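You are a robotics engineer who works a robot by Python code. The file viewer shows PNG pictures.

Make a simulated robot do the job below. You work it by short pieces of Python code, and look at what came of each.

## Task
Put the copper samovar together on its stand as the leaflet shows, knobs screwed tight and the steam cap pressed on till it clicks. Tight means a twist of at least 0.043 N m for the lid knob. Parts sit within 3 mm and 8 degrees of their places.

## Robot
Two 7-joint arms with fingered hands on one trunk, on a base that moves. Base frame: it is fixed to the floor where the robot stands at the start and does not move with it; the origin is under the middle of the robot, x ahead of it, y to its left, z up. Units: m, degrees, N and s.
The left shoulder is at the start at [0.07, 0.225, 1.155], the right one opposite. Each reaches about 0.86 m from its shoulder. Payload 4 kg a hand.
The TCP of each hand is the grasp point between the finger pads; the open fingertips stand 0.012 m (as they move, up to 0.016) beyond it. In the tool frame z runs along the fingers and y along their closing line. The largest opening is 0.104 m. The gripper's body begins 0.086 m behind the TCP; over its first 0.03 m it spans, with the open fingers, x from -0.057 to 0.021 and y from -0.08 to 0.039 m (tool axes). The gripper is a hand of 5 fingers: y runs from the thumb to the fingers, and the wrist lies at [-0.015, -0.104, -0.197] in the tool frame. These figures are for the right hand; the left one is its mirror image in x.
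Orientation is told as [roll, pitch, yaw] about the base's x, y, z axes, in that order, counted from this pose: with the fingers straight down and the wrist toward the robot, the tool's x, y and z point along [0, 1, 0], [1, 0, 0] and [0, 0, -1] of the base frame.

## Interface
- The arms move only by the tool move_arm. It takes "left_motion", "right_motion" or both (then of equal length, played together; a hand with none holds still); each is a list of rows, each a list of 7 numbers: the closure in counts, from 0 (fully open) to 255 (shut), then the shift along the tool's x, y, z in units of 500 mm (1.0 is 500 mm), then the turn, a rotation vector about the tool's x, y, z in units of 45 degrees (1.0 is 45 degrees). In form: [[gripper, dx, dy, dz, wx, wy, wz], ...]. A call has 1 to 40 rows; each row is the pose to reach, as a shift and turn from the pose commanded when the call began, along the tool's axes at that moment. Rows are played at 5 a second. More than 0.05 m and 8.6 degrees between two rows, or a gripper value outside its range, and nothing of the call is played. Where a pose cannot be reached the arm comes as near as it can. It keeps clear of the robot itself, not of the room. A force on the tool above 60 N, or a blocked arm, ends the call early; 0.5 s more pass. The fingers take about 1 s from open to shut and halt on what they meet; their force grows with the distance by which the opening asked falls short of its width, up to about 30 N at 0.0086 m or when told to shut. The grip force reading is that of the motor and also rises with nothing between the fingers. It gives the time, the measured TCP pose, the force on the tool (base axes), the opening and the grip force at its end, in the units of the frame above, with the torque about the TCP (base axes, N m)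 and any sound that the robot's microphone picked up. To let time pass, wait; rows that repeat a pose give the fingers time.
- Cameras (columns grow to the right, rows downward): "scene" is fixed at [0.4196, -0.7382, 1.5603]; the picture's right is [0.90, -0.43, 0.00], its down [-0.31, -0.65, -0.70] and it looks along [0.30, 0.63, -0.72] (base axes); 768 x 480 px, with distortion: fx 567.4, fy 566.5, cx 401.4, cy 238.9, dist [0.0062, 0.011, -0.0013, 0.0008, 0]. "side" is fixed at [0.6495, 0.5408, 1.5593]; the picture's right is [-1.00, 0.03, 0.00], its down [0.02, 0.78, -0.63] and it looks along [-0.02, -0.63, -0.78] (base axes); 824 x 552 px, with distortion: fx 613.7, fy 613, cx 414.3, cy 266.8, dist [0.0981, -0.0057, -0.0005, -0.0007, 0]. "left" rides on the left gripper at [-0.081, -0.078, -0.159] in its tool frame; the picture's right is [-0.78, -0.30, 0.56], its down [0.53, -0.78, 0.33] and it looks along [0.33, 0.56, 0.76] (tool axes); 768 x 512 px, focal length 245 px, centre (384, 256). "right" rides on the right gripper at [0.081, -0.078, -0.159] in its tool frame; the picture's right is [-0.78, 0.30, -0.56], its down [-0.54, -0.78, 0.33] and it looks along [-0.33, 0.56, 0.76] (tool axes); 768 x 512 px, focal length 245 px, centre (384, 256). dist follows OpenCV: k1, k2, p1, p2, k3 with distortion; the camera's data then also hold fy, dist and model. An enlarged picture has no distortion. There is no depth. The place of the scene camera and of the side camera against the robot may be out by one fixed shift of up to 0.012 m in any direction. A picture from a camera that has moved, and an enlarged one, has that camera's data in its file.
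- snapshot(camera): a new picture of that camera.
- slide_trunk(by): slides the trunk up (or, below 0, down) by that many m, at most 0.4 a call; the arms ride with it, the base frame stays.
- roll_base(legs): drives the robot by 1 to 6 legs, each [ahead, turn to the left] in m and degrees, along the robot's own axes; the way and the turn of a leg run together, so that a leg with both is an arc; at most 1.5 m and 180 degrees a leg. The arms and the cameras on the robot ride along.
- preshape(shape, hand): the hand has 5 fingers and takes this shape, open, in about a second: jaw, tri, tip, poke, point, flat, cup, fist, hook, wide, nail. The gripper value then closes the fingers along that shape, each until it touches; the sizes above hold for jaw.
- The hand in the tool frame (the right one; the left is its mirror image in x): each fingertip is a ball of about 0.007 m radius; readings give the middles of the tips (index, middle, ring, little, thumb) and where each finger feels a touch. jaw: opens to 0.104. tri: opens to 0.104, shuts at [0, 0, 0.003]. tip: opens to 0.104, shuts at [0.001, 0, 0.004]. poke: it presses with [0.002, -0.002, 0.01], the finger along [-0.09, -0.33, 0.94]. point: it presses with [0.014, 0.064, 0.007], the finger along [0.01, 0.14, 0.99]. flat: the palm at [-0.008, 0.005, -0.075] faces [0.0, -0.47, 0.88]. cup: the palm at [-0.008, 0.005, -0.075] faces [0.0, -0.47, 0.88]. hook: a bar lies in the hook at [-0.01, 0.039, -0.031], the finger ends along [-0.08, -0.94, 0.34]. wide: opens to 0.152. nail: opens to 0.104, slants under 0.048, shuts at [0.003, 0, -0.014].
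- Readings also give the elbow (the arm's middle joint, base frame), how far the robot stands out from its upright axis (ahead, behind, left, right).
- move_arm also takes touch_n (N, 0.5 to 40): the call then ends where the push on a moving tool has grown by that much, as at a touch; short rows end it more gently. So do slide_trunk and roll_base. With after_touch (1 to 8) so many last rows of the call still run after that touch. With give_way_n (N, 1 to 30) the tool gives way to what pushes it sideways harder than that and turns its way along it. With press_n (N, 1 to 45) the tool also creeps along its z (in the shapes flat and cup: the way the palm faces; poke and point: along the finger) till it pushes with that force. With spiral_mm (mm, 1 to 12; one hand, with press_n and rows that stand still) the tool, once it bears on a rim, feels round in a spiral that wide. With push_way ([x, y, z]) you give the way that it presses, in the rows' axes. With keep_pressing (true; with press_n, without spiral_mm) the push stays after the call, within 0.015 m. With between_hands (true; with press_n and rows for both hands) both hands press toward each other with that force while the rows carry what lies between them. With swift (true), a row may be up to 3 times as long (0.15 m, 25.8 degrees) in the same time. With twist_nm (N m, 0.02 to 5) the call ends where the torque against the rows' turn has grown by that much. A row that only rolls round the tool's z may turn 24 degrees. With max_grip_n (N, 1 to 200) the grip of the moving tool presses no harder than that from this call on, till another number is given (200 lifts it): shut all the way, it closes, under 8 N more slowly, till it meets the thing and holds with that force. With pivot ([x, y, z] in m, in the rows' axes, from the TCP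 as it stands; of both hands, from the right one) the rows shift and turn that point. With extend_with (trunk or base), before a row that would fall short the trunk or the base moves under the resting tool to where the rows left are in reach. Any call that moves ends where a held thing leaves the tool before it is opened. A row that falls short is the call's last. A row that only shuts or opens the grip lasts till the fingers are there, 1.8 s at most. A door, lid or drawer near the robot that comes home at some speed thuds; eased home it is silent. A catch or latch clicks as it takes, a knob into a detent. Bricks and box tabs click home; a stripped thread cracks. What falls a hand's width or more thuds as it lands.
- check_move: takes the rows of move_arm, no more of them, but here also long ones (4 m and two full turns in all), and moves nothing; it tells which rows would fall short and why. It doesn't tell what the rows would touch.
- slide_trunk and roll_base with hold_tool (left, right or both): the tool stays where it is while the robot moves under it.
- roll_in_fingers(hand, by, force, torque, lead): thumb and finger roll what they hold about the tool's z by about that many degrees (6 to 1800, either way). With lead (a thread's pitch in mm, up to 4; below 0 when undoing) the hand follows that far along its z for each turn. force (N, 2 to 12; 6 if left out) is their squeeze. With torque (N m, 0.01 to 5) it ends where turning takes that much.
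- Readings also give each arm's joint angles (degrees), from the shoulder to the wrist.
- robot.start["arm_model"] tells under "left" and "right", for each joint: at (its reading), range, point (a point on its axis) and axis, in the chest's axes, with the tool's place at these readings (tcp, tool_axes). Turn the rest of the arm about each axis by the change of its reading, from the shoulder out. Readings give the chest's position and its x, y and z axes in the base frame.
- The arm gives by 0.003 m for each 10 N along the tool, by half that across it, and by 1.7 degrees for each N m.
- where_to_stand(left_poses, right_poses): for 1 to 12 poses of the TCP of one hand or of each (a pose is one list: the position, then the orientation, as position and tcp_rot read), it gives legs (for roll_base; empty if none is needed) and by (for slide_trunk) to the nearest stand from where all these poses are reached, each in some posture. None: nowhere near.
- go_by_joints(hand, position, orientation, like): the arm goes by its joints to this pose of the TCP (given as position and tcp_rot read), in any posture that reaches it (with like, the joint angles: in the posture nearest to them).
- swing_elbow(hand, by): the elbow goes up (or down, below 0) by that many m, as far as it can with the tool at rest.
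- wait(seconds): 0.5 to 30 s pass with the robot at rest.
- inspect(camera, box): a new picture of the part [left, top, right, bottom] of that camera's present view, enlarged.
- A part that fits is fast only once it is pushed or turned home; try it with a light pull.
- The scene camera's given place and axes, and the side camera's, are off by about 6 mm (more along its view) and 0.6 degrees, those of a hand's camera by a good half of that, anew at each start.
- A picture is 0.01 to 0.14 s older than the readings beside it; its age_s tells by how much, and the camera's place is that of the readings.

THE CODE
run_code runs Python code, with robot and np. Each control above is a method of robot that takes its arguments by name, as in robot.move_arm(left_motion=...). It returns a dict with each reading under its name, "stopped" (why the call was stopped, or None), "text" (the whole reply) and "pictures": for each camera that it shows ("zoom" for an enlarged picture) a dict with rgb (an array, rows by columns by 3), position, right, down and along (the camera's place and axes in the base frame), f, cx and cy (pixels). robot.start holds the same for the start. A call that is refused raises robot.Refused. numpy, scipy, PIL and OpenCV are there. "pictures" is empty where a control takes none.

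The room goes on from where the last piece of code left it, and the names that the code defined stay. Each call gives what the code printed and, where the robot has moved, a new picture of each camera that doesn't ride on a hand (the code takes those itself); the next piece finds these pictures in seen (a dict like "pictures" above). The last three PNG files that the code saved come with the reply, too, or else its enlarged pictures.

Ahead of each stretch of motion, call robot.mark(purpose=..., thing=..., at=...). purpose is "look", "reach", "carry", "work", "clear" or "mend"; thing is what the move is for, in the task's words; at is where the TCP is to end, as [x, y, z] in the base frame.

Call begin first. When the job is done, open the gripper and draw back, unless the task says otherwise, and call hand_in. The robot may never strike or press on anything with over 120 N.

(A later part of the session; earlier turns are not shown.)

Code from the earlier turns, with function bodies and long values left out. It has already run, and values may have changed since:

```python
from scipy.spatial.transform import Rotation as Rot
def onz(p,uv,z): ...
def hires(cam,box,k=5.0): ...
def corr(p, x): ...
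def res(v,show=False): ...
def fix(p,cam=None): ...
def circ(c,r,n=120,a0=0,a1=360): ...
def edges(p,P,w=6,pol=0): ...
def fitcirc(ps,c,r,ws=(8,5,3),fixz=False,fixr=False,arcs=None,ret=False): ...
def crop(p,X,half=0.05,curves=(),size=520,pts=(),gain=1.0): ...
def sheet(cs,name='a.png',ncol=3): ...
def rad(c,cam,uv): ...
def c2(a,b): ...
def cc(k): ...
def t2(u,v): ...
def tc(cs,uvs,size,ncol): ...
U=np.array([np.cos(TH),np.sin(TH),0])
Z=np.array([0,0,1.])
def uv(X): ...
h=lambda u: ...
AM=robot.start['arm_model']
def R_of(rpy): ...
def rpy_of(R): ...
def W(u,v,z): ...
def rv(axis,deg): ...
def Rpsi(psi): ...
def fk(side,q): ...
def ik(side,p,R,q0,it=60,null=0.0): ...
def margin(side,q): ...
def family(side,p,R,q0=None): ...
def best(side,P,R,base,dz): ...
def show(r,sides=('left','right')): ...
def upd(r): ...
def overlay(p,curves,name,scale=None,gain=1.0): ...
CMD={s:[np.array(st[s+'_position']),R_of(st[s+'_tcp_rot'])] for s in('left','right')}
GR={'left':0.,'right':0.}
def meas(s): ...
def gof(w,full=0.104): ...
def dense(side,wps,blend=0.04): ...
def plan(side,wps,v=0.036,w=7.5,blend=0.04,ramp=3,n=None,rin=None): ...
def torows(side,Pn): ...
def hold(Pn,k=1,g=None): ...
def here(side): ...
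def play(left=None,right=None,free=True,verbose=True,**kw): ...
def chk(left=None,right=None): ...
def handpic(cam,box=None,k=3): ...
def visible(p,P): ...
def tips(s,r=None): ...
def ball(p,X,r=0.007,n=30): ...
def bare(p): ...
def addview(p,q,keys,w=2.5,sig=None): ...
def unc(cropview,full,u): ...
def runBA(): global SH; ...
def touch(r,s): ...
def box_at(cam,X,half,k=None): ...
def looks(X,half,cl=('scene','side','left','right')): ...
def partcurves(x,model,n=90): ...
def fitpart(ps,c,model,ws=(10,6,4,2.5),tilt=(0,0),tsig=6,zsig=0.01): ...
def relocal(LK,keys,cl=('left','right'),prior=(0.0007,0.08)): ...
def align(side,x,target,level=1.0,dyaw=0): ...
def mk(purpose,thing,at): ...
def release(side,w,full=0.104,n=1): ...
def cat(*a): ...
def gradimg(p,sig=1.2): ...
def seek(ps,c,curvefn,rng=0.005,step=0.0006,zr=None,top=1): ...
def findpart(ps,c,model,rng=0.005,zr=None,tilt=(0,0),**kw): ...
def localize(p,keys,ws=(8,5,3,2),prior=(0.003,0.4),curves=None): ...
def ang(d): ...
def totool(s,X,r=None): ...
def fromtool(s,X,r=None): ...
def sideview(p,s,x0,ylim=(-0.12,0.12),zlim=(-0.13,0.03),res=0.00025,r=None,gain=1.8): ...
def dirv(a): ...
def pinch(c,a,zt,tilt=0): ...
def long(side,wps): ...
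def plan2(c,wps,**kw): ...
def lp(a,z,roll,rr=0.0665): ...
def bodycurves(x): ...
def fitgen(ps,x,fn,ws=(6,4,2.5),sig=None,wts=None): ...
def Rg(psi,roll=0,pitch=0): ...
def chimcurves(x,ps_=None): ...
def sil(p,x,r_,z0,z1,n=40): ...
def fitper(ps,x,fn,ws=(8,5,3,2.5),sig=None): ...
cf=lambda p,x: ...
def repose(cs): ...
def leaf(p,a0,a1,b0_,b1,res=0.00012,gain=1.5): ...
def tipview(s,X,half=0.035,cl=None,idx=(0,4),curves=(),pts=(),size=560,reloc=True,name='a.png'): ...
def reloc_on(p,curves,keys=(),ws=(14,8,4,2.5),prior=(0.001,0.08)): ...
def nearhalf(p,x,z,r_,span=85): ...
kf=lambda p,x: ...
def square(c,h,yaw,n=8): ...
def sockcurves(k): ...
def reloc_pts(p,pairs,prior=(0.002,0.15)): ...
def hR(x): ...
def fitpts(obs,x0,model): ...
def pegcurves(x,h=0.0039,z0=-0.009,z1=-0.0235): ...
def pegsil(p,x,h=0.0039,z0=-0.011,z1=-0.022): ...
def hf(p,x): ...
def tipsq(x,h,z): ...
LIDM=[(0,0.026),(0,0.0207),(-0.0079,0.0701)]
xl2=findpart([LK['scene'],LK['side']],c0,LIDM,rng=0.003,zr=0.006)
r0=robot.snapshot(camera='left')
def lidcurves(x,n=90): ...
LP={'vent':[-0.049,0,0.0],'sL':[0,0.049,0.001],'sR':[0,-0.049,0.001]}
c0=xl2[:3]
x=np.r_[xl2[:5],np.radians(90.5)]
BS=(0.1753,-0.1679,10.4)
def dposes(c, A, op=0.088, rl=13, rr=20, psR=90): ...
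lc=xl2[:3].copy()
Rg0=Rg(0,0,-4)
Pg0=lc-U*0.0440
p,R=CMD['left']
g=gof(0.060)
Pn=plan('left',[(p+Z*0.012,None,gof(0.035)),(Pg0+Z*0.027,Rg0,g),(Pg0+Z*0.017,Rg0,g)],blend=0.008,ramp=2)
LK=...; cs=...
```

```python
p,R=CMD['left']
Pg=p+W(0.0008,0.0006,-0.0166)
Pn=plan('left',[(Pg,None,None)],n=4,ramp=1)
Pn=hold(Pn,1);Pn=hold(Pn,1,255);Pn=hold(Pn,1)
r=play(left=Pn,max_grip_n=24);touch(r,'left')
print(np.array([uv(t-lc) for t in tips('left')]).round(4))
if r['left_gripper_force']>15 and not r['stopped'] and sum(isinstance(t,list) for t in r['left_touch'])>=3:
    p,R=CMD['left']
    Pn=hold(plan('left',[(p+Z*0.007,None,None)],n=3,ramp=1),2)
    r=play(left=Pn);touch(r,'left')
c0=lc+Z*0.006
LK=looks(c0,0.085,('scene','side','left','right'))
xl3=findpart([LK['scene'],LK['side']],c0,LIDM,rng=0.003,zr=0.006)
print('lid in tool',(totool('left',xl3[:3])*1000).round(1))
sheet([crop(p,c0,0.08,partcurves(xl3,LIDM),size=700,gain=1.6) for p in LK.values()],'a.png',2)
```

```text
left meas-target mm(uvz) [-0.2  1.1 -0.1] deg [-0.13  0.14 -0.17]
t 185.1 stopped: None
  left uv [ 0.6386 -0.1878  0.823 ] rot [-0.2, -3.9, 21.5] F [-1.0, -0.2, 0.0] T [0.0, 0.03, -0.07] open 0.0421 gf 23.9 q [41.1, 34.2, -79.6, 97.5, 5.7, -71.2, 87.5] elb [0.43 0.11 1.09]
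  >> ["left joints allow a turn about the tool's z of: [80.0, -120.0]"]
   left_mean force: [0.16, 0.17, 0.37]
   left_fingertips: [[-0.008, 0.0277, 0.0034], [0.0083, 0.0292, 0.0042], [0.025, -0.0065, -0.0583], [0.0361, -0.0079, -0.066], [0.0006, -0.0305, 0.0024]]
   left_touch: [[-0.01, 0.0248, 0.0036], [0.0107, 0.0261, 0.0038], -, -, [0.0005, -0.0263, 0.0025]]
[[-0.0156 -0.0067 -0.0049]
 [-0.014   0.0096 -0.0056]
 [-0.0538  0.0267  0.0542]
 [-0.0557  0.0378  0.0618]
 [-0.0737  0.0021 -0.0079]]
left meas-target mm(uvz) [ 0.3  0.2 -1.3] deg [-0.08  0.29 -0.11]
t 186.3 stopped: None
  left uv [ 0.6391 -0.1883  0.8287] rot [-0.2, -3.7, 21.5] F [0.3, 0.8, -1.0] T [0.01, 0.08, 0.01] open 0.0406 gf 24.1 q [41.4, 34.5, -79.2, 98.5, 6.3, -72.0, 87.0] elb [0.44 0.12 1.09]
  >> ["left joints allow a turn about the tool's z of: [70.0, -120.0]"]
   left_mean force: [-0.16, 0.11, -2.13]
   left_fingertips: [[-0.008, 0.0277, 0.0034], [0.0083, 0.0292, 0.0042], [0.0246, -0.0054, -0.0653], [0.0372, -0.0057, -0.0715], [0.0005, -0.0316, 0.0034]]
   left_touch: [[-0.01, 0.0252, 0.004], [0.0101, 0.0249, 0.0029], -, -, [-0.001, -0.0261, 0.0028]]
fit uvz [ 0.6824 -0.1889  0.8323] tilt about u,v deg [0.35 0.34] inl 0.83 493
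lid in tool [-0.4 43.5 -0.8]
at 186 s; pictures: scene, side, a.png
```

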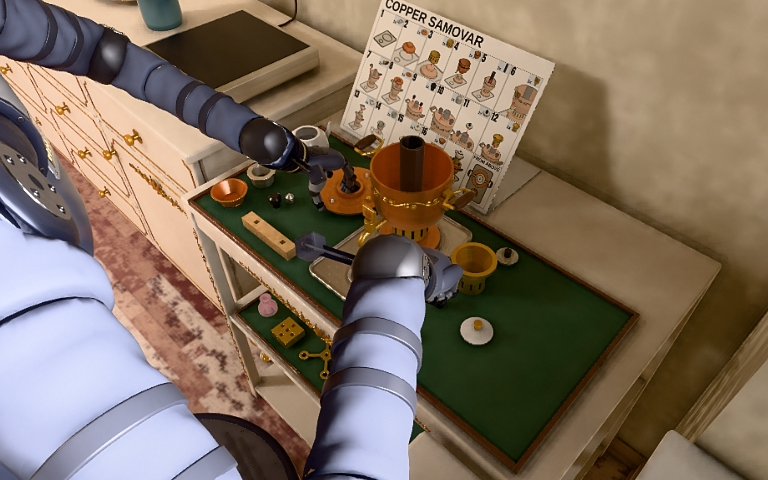

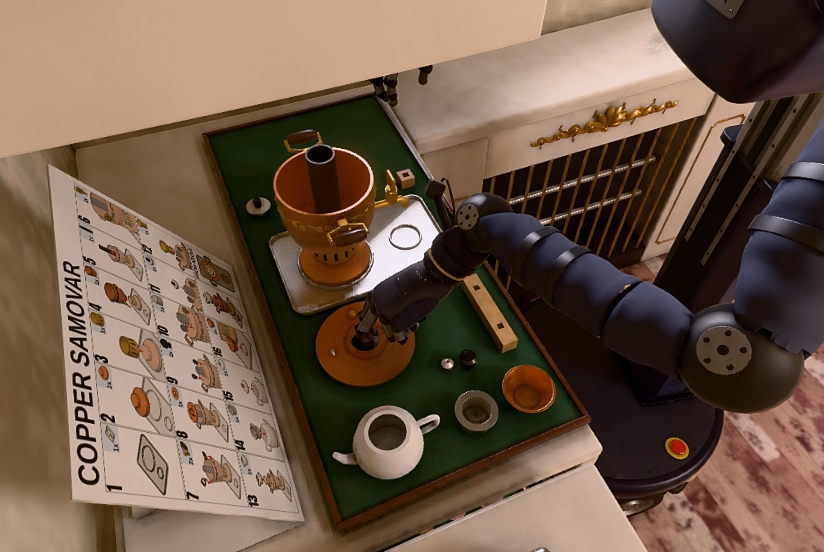

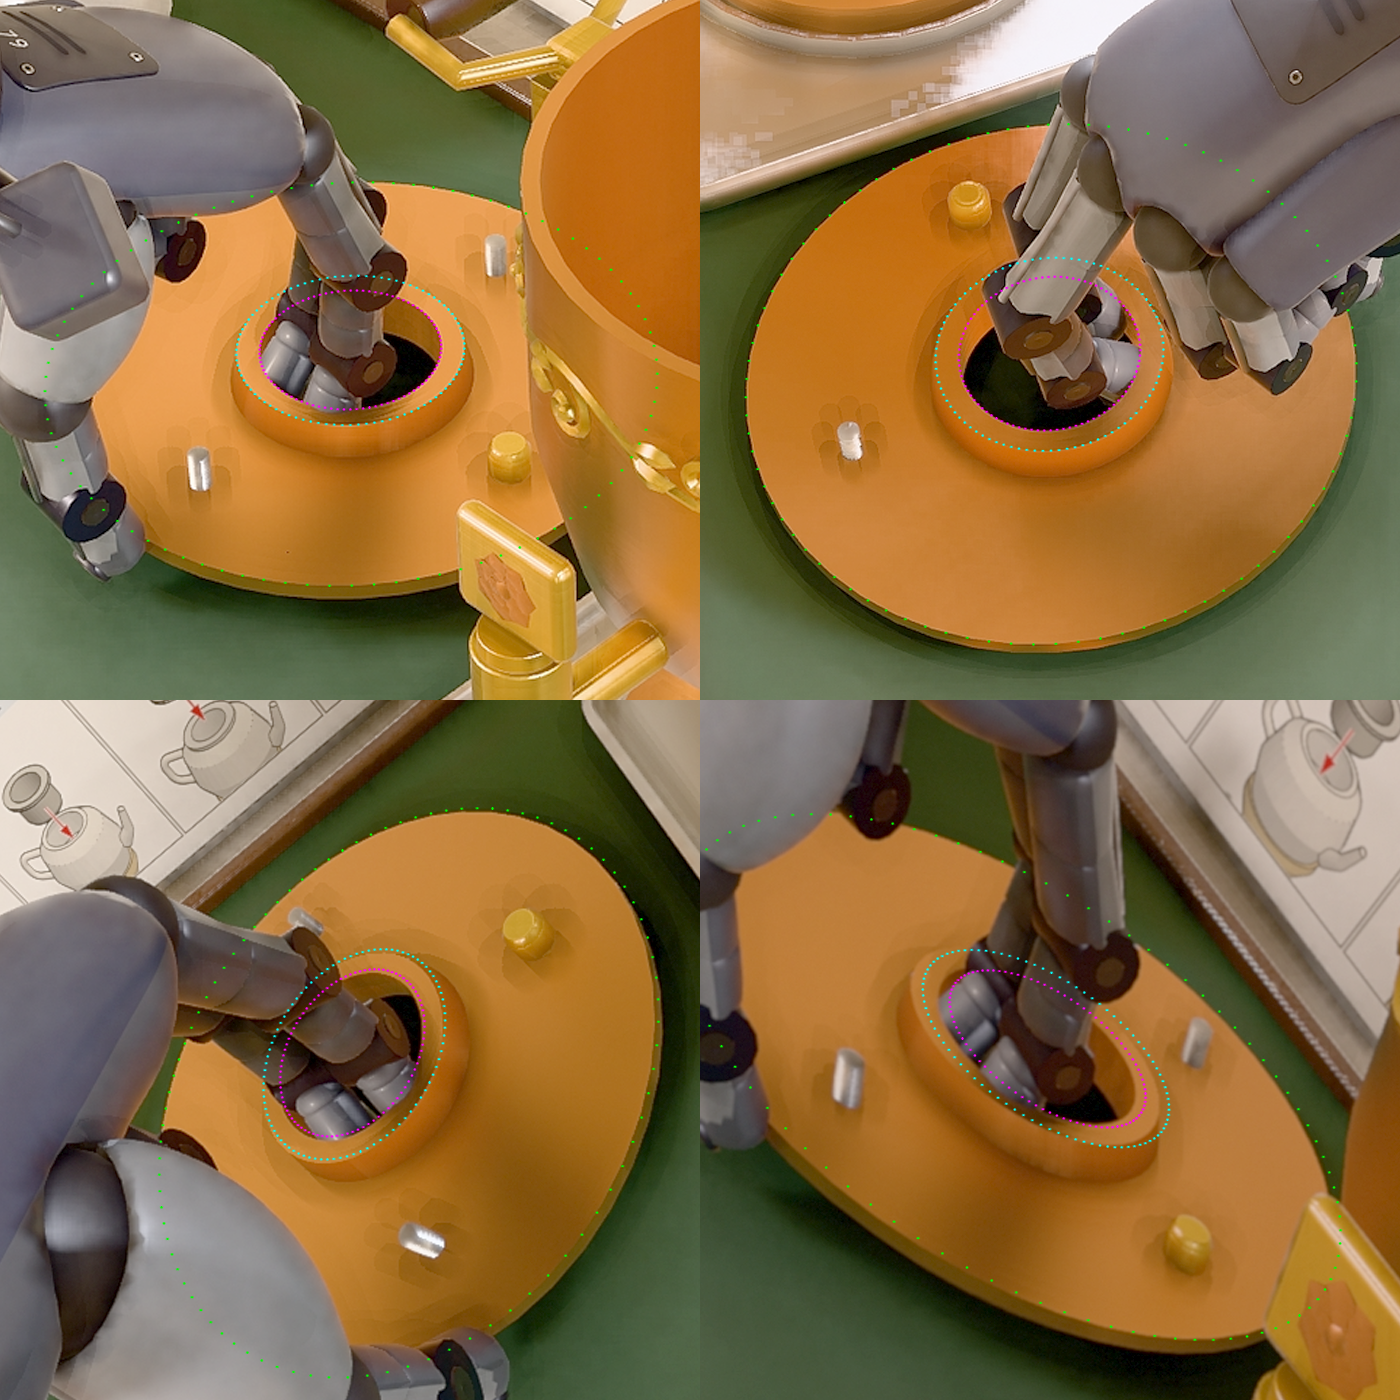

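```python
p,R=CMD['left']
c_now=xl3[:3].copy();c_new=W(0.674,-0.185,c_now[2]+0.001)
wps=[]
for f_ in np.linspace(0,1,9)[1:]:
    Ri=rv(Z,-90.9*f_);c_=c_now+(c_new-c_now)*f_
    wps.append((c_+Ri@(p-c_now),Ri@R,None))
pe=wps[-1][0].copy();pe[2]=0.8236
wps.append((pe,wps[-1][1],None))
Pn=plan('left',wps,blend=0.003,ramp=2,w=7.0)
print(len(Pn));r_=chk(left=Pn)
for q in Pn: print(uv(q[:3]).round(4),np.degrees(q[3:6]).round(1))
```

```text
16
check 16 rows: every row is in reach
left fingertips at the last pose, as now bent (base frame): [[0.682, 0.089, 0.822], [0.698, 0.094, 0.822], [0.7, 0.136, 0.889], [0.71, 0.141, 0.894], [0.669, 0.147, 0.819]]
[ 0.6388 -0.1867  0.8296] [ 0.  -0.1  2.2]
[ 0.6388 -0.1832  0.8296] [ 0.  -0.4  6.6]
[ 0.639  -0.1781  0.8297] [ 0.  -0.9 13.1]
[ 0.6399 -0.173   0.8298] [ 0.  -1.3 19.7]
[ 0.6412 -0.1682  0.8299] [ 0.1 -1.8 26.2]
[ 0.643  -0.1636  0.8299] [ 0.1 -2.2 32.8]
[ 0.6455 -0.1594  0.83  ] [ 0.1 -2.7 39.3]
[ 0.6482 -0.1553  0.8301] [ 0.1 -3.1 45.9]
[ 0.6515 -0.152   0.8302] [ 0.1 -3.6 52.4]
[ 0.655  -0.1489  0.8302] [ 0.1 -4.  59. ]
[ 0.6588 -0.1463  0.8303] [ 0.2 -4.5 65.5]
[ 0.6629 -0.1443  0.8304] [ 0.2 -4.9 72.1]
[ 0.6671 -0.1427  0.8304] [ 0.2 -5.3 78.6]
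[ 0.6714 -0.142   0.8305] [ 0.2 -5.8 85.2]
[ 0.6743 -0.1415  0.8306] [ 0.2 -6.1 89.5]
[ 0.6751 -0.1414  0.8236] [ 0.2 -6.2 90.7]
at 186 s; pictures: scene, side
```

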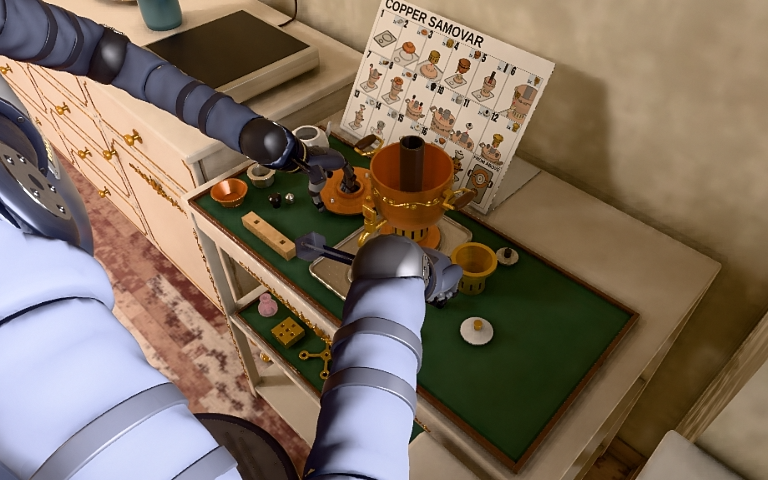

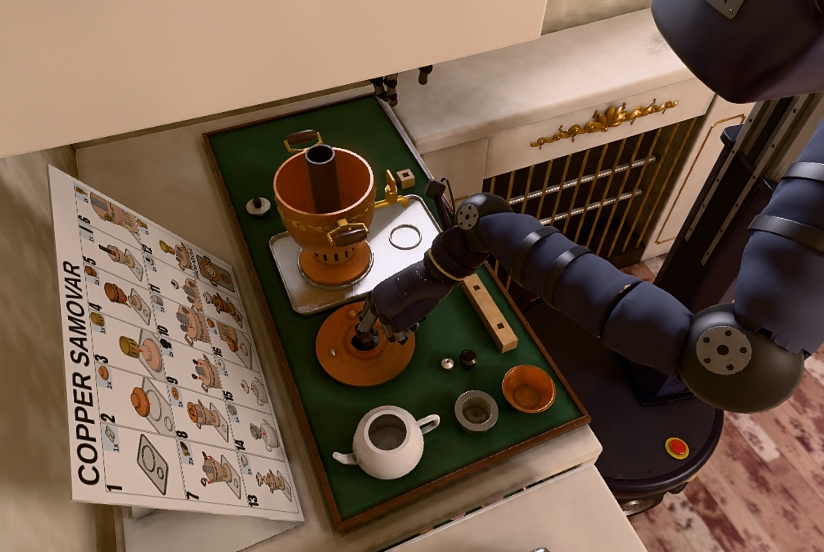

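```python
mk('mend','lid',pe)
a=Pn[-1].copy();b=a.copy();b[2]+=0.0035
Pn2=np.vstack([Pn[:-1],b,a,a])
r=play(left=Pn2);touch(r,'left')
c0=W(0.674,-0.185,0.8264)
LK=looks(c0,0.085,('scene','side','left','right'))
xl4=findpart([LK['scene'],LK['side']],c0,LIDM,rng=0.004,zr=0.003)
x=np.r_[xl4[:5],np.radians(-0.4)]
LP={'vent':[-0.0493,0,0.0],'sL':[0,0.0493,0.001],'sR':[0,-0.0493,0.001]}
pts=[x[:3]+hR(x)@np.array(v_) for v_ in LP.values()]
sheet([crop(p,c0,0.08,partcurves(xl4,LIDM),size=700,gain=1.6,pts=pts) for p in LK.values()],'a.png',2)
```

```text
left meas-target mm(uvz) [-0.4 -0.2  0.3] deg [ 0.08 -0.35  0.35]
t 190.1 stopped: None
  left uv [ 0.6747 -0.1416  0.8239] rot [0.2, -3.8, -69.0] F [-1.2, -1.1, -2.6] T [0.06, 0.03, 0.02] open 0.0402 gf 24.6 q [84.1, 30.3, -143.5, 66.6, 9.5, 32.4, 62.8] elb [0.53 0.08 1.26]
  >> ["left joints allow a turn about the tool's z of: [70.0, -230.0]"]
   left_fingertips: [[-0.008, 0.0277, 0.0034], [0.0077, 0.028, 0.0045], [0.0246, -0.0054, -0.0653], [0.0372, -0.0057, -0.0715], [0.0004, -0.0299, 0.0026]]
   left_touch: [[-0.0097, 0.0248, 0.0039], [0.01, 0.0249, 0.0046], -, -, [-0.001, -0.026, 0.003]]
fit uvz [ 0.6744 -0.1847  0.8269] tilt about u,v deg [ 0.16 -0.33] inl 0.67 460
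at 190 s; pictures: scene, side, a.png
```

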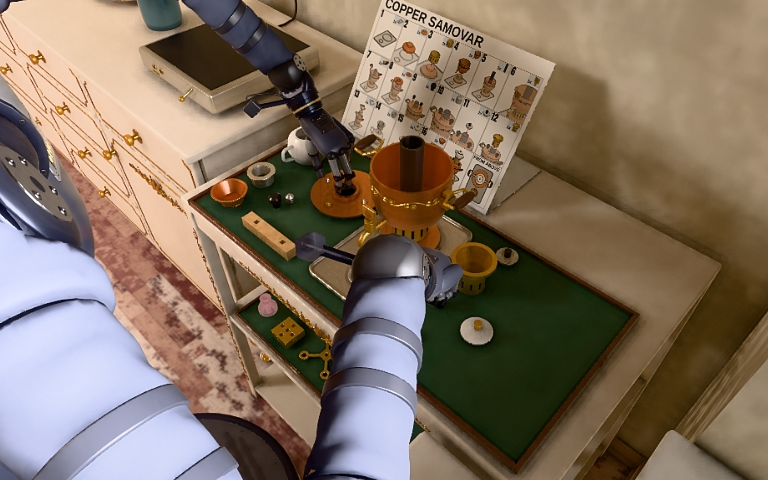

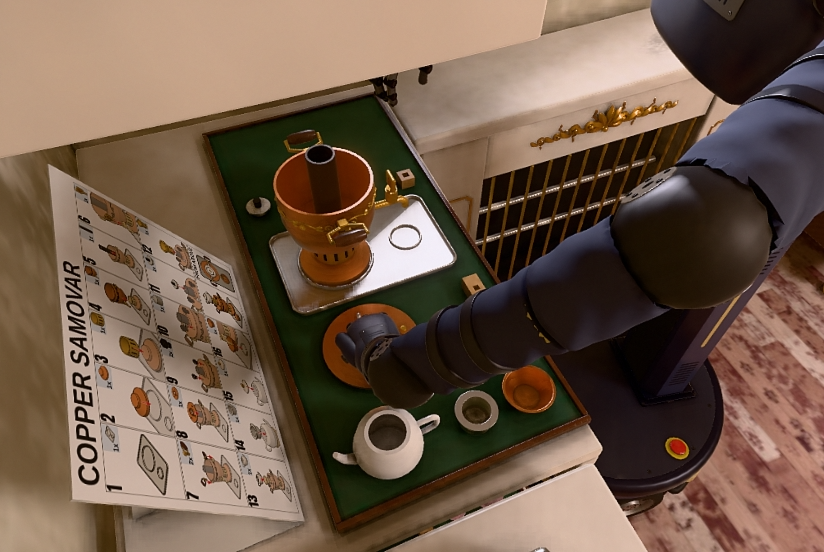

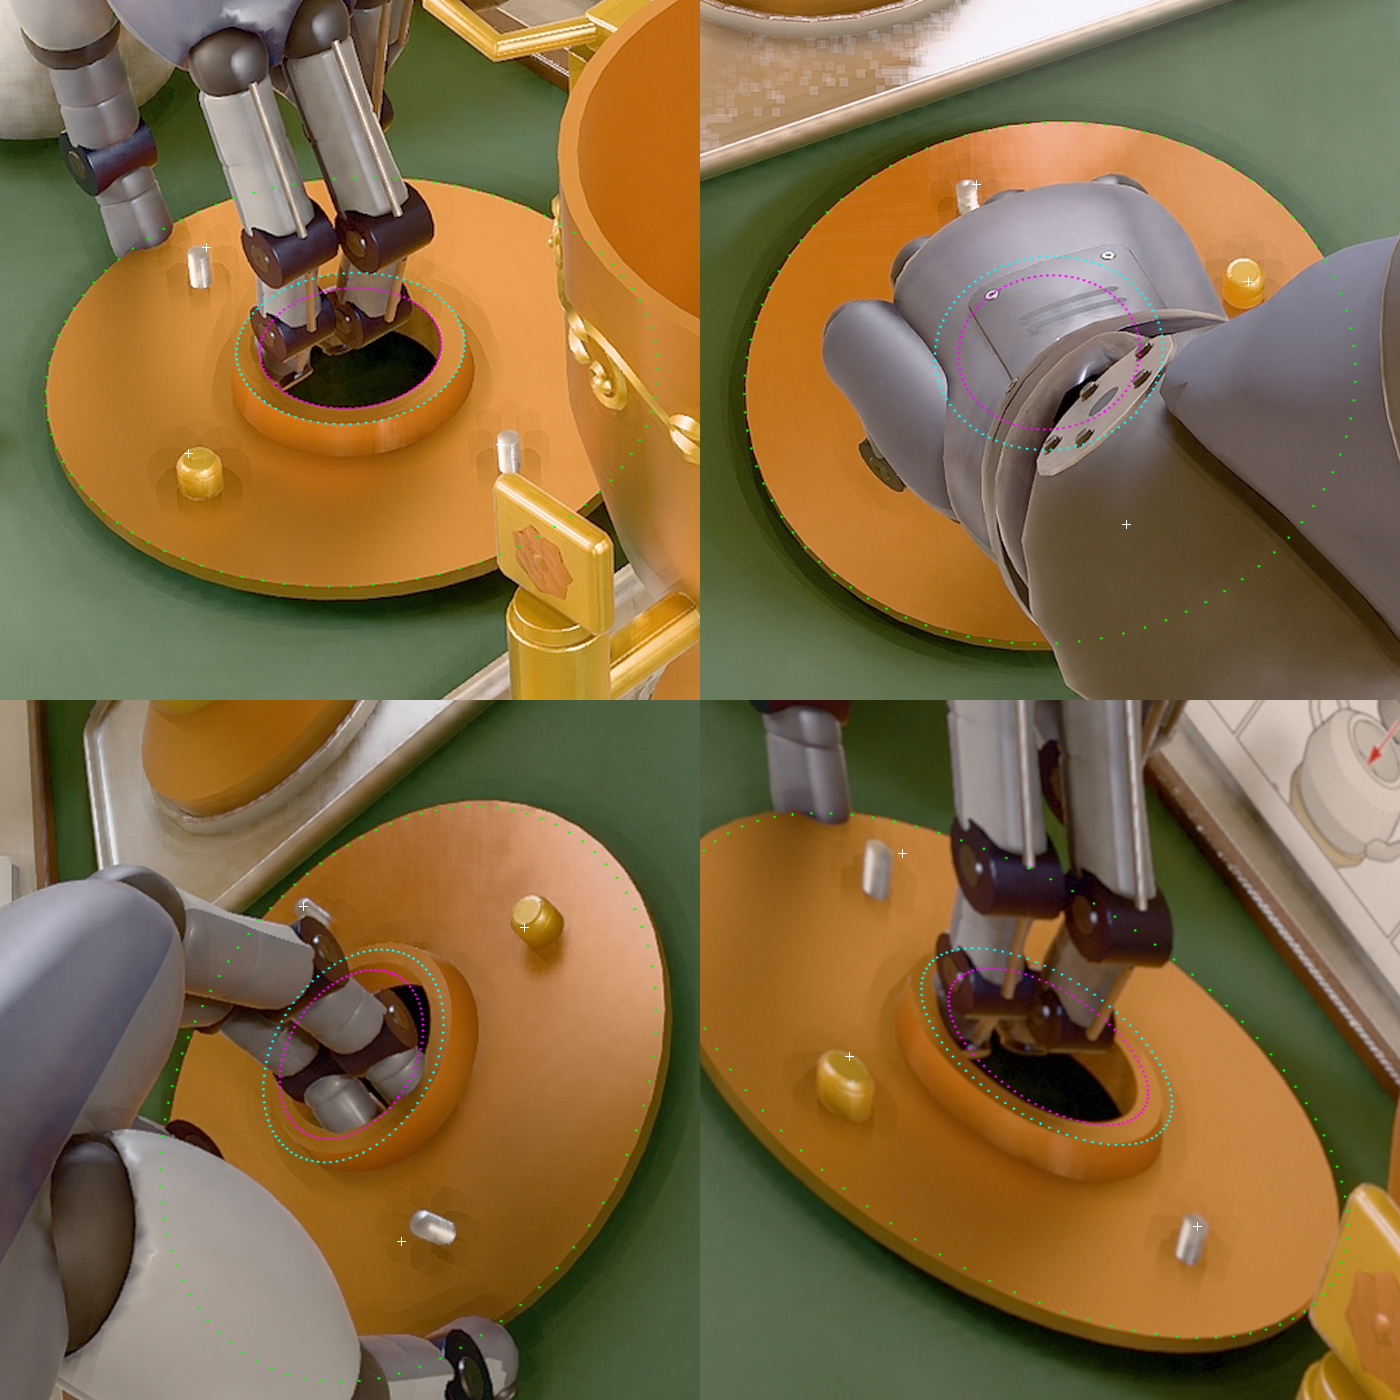

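```python
p,R=CMD['left'];c_now=xl4[:3]
Ri=rv(Z,-2.7)
Pn=plan('left',[(c_now+Ri@(p-c_now)-Z*0.0009,Ri@R,None)],n=2,ramp=0)
Pn=hold(Pn,1);Pn=hold(Pn,1,gof(0.058))
r=play(left=Pn);touch(r,'left')
def dpose(side,c,az,op,roll,gap=0.0):
    h=(op+0.0163)/2;rad=np.sqrt(0.0755**2-h**2)+gap
    R=Rg(az-90,-roll,-0.5)
    return c+dirv(az)*rad-R[:,2]*0.0035,R
c_t=W(0.6744,-0.1847,0.817)
PL,RL=dpose('left',c_t,20,0.082,10,0.008)
mk('mend','lid',PL)
p,R=CMD['left']
Pn=plan('left',[(p+Z*0.028,None,None),(PL+Z*0.06,RL,gof(0.08))],blend=0.008,ramp=2)
print(len(Pn));chk(left=Pn)
r=play(left=Pn)
for s in('left','right'):
    r=upd(robot.preshape(shape='tip',hand=s));GR[s]=0
show(r)
c0=W(0.674,-0.185,0.8264)
LK=looks(c0,0.085,('scene','side','left','right'))
xl4=findpart([LK['scene'],LK['side']],c0,LIDM,rng=0.004,zr=0.003)
x=np.r_[xl4[:5],np.radians(-0.4)]
pts=[x[:3]+hR(x)@np.array(v_) for v_ in LP.values()]
sheet([crop(p,c0,0.08,partcurves(xl4,LIDM),size=700,gain=1.6,pts=pts) for p in LK.values()],'a.png',2)
print(r['left_fingertips'],r['right_fingertips'])
```

```text
left meas-target mm(uvz) [0.  0.4 0.2] deg [ 0.15 -0.13  0.02]
t 192.2 stopped: None
  left uv [ 0.677  -0.1411  0.823 ] rot [0.1, -3.7, -71.9] F [0.0, 0.7, -0.5] T [-0.02, 0.03, 0.01] open 0.0582 gf 0.1 q [82.0, 30.6, -139.5, 63.7, 2.1, 35.5, 66.0] elb [0.53 0.08 1.24]
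  >> ["left joints allow a turn about the tool's z of: [60.0, -240.0]"]
   left_mean force: [0.22, -0.08, -0.51]
   left_fingertips: [[-0.0093, 0.0365, 0.0041], [0.0084, 0.0361, 0.0044], [0.0243, -0.0072, -0.0566], [0.0358, -0.0097, -0.0635], [-0.0004, -0.0362, 0.0033]]
7
check 7 rows: every row is in reach
left fingertips at the last pose, as now bent (base frame): [[0.761, 0.088, 0.879], [0.774, 0.1, 0.876], [0.765, 0.15, 0.932], [0.773, 0.16, 0.936], [0.719, 0.149, 0.877]]
left meas-target mm(uvz) [0.2 0.2 0.3] deg [-0.08  0.18  0.11]
t 194.1 stopped: None
  left uv [ 0.7365 -0.1619  0.8807] rot [-10.2, -0.5, -48.1] F [-0.2, -0.2, -1.0] T [0.03, -0.01, 0.01] open 0.0798 gf 0.1 q [83.6, 29.9, -129.5, 57.1, -15.9, 36.6, 107.3] elb [0.53 0.08 1.26]
  >> ["left joints allow a turn about the tool's z of: [30.0, -20.0]"]
t 196.2 stopped: None
  left uv [ 0.7363 -0.1621  0.8806] rot [-10.2, -0.5, -48.1] F [1.1, 0.5, -0.3] T [0.05, 0.0, -0.01] open 0.0945 gf 0.0 q [83.6, 29.9, -129.5, 57.2, -15.8, 36.5, 107.3] elb [0.53 0.08 1.26]
  right uv [ 0.4698 -0.5408  0.9586] rot [0.2, 0.0, 41.6] F [0.0, 0.0, 0.0] T [0.01, 0.0, 0.0] open 0.0991 gf 0.1 q [17.5, 68.1, -38.6, 126.9, 49.2, -52.4, 21.2] elb [ 0.12 -0.76  1.18]
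fit uvz [ 0.6743 -0.1849  0.8266] tilt about u,v deg [-0.15  0.13] inl 0.83 363
[[0.0003, 0.0582, 0.0016], [0.0085, -0.0034, -0.0473], [0.025, -0.007, -0.0545], [0.0358, -0.0081, -0.0613], [-0.0003, -0.0603, 0.0017]] [[0.0008, 0.0582, 0.0022], [-0.0093, -0.0035, -0.0423], [-0.0249, -0.0075, -0.055], [-0.0378, -0.0078, -0.0625], [0.0004, -0.0586, 0.0024]]
at 199 s; pictures: scene, side, a.png
```

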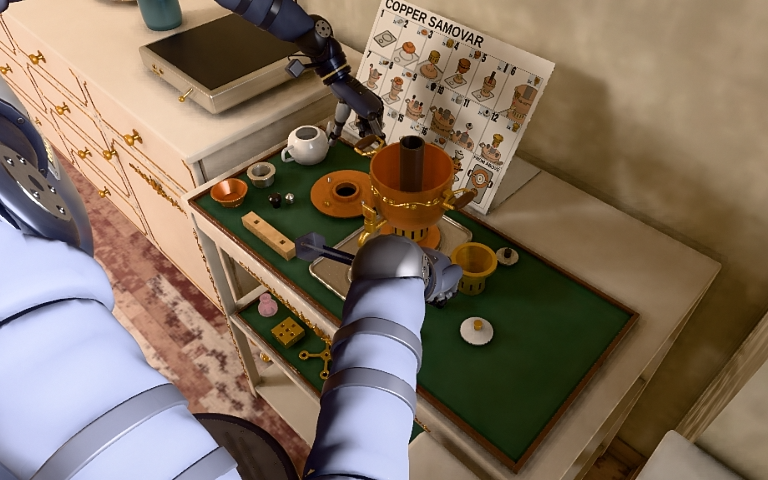

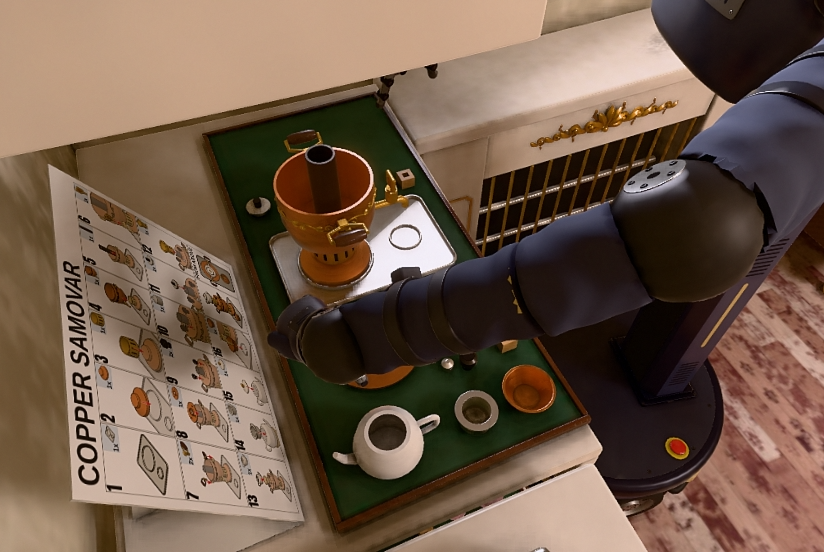

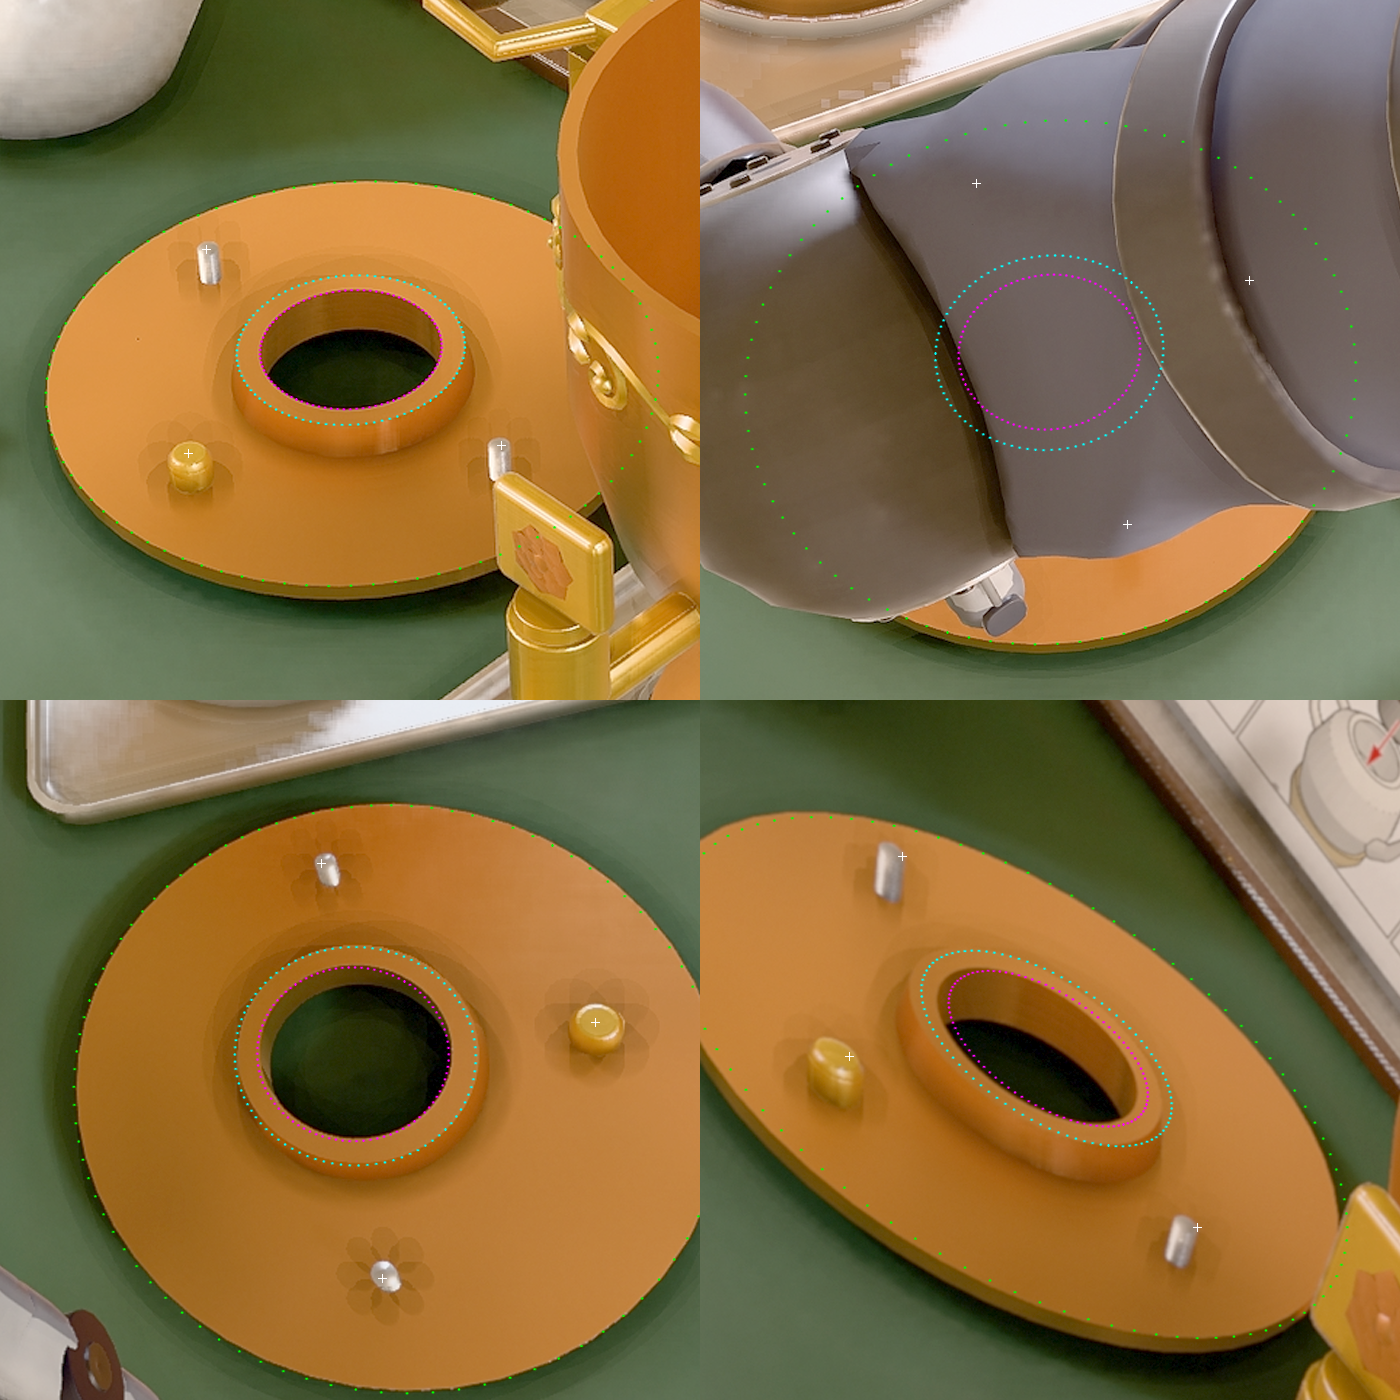

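```python
def handpts(side,P,R,op=0.082):
    m=1 if side=='right' else -1;h=(op+0.0163)/2;S=[]
    def seg(a,b,r0,r1=None,n=6):
        r1=r0 if r1 is None else r1
        for t in np.linspace(0,1,n): S.append(np.r_[np.array(a)*(1-t)+np.array(b)*t,r0*(1-t)+r1*t])
    seg((0,h,0.003),(0.003,h+0.012,-0.035),0.008,0.010);seg((0.003,h+0.012,-0.035),(0.008,0.03,-0.085),0.011)
    seg((0,-h,0.003),(0,-h-0.004,-0.045),0.008,0.012);seg((0,-h-0.004,-0.045),(0,-0.05,-0.105),0.013,0.022)
    for x in(-0.009,-0.028,-0.046):
        seg((x,0.028,-0.04),(x,0.022,-0.085),0.011);seg((x,0.028,-0.04),(x,-0.005,-0.05),0.01)
    for x in(0.003,-0.018,-0.039): seg((x,0.018,-0.09),(x*0.5-0.008,-0.06,-0.145),0.018,0.026)
    seg((-0.015,-0.062,-0.148),(-0.015,-0.104,-0.197),0.036,0.042)
    seg((0.02,-0.078,-0.17),(0.081,-0.078,-0.159),0.012);S.append([0.081,-0.078,-0.159,0.028])
    S=np.array(S);S[:,0]*=m
    return P+S[:,:3]@R.T,S[:,3]
def sampts(lid=False):
    o=[];a=W(0.6706,-0.3584,0)
    for z,r_ in[(0.9836,0.068),(0.97,0.07),(0.955,0.071),(0.94,0.068),(0.92,0.062),(0.9,0.052),(0.88,0.04)]: o.append(circ(a+Z*z,r_,60))
    for z in(1.0296,1.015,1.0): o.append(circ(a+Z*z,0.02,24))
    for sg in(1,-1):
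        for du in np.linspace(-0.026,0.026,7):
            for rr,z in[(0.115,0.977),(0.107,0.985),(0.107,0.968),(0.095,0.979)]: o.append([a+W(du,sg*rr,z)])
    for dv in(-0.013,0,0.013):
        for z in(0.959,0.94): o.append([W(0.570,-0.3584+dv,z)])
    for u_,z in[(0.56,0.925),(0.549,0.9),(0.549,0.885),(0.59,0.92)]: o.append([W(u_,-0.3584,z)])
    return np.vstack(o)
SP=sampts()
def clear(side,P,R,op=0.082,pts=None):
    X,rr=handpts(side,P,R,op);pts=SP if pts is None else pts
    D=np.linalg.norm(X[:,None]-pts[None],axis=2)-rr[:,None];i,j=np.unravel_index(D.argmin(),D.shape)
    return round(D.min()*1000,1),int(i),uv(pts[j]).round(3).tolist()
def pathclear(side,Pn,pts=None,full=0.104):
    return [clear(side,q[:3],CMD[side][1]@Rot.from_rotvec(q[3:6]).as_matrix(),full*(1-q[6]/255),pts)[0] for q in Pn]
c_t=W(0.6743,-0.1849,0.817)
PL,RL=dpose('left',c_t,20,0.082,10,0.007);PR,RR=dpose('right',c_t,180,0.082,20,0.007)
print(uv(PL).round(4),uv(PR).round(4),clear('left',PL,RL),clear('right',PR,RR),clear('right',*dpose('right',c_t,180,0.082,20,-0.003)))
g=gof(0.082)
PnR=plan('right',[(W(0.465,-0.37,0.99),Rg(55,-10,0),g),(W(0.53,-0.185,0.93),RR,g),(PR+Z*0.035-U*0.005,RR,g),(PR+Z*0.010,RR,g)],blend=0.04)
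PnL=plan('left',[(PL+Z*0.010,RL,g)],n=len(PnR))
print(len(PnR),pathclear('right',PnR));chk(left=PnL,right=PnR)
```

```text
[ 0.7353 -0.1627  0.8204] [ 0.6088 -0.1849  0.8203] (np.float64(93.6), 60, [0.697, -0.243, 0.977]) (np.float64(28.3), 82, [0.614, -0.321, 0.984]) (np.float64(20.5), 83, [0.614, -0.321, 0.984])
17 [np.float64(104.3), np.float64(104.7), np.float64(90.3), np.float64(69.3), np.float64(62.1), np.float64(67.7), np.float64(75.3), np.float64(74.2), np.float64(80.4), np.float64(78.6), np.float64(87.2), np.float64(85.1), np.float64(71.3), np.float64(60.0), np.float64(41.2), np.float64(32.6), np.float64(31.5)]
check 17 rows: every row is in reach
left fingertips at the last pose, as now bent (base frame): [[0.782, 0.077, 0.829], [0.754, 0.135, 0.875], [0.764, 0.149, 0.88], [0.772, 0.158, 0.885], [0.704, 0.165, 0.828]]
right fingertips at the last pose, as now bent (base frame): [[0.614, 0.107, 0.829], [0.629, 0.047, 0.877], [0.642, 0.048, 0.89], [0.65, 0.05, 0.901], [0.657, -0.002, 0.827]]
at 201 s; pictures: scene, side
```

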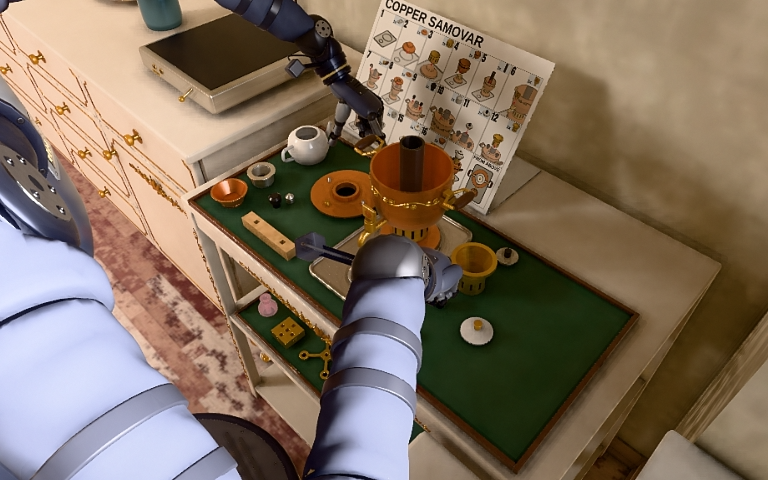

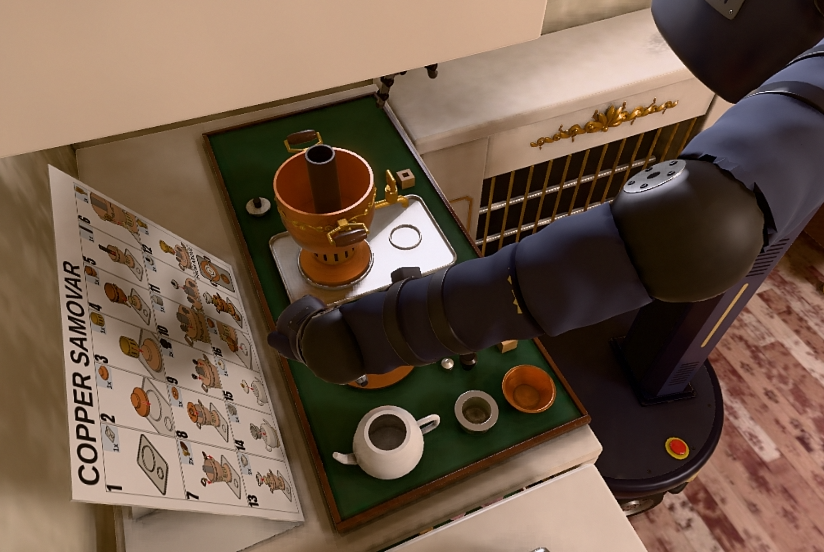

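```python
mk('reach','lid',PR)
r=play(left=PnL,right=PnR)
for s in('left','right'): print(s,np.array([uv(t-c_t) for t in tips(s)[[0,4]]]).round(4))
LK=looks(c_t,0.1,('scene','side','left','right'))
T=np.vstack([tips('left')[[0,4]],tips('right')[[0,4]]])
sheet([crop(p,c_t,0.095,[np.vstack([ball(p,t) for t in T])]+partcurves(xl4,LIDM),size=760,gain=1.6) for p in LK.values()],'a.png',2)
```

```text
left meas-target mm(uvz) [ 1.4 -0.6  1. ] deg [-0.17  0.15  0.11]
right meas-target mm(uvz) [ 0.1 -0.9 -0.5] deg [ 0.13 -0.1   0.13]
t 205.6 stopped: None
  left uv [ 0.7366 -0.1632  0.8314] rot [-10.2, -0.6, -48.1] F [0.7, 0.2, -0.6] T [0.0, 0.0, 0.02] open 0.0835 gf 0.0 q [75.3, 26.2, -125.9, 47.5, -14.5, 38.1, 102.3] elb [0.53 0.06 1.21]
  right uv [ 0.6089 -0.1858  0.8298] rot [-20.1, -0.6, 112.0] F [0.4, -0.8, -0.3] T [-0.02, 0.0, 0.01] open 0.0833 gf 0.0 q [43.5, 6.4, -73.3, 72.1, 59.0, -44.2, -54.5] elb [ 0.35 -0.52  1.07]
  >> ["left joints allow a turn about the tool's z of: [20.0, -30.0]", "right joints allow a turn about the tool's z of: [60.0, -70.0]"]
left [[ 0.0786 -0.0238  0.0105]
 [ 0.0454  0.0676  0.0106]]
right [[-0.0643  0.0475  0.01  ]
 [-0.0639 -0.0498  0.0091]]
at 206 s; pictures: scene, side, a.png
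```

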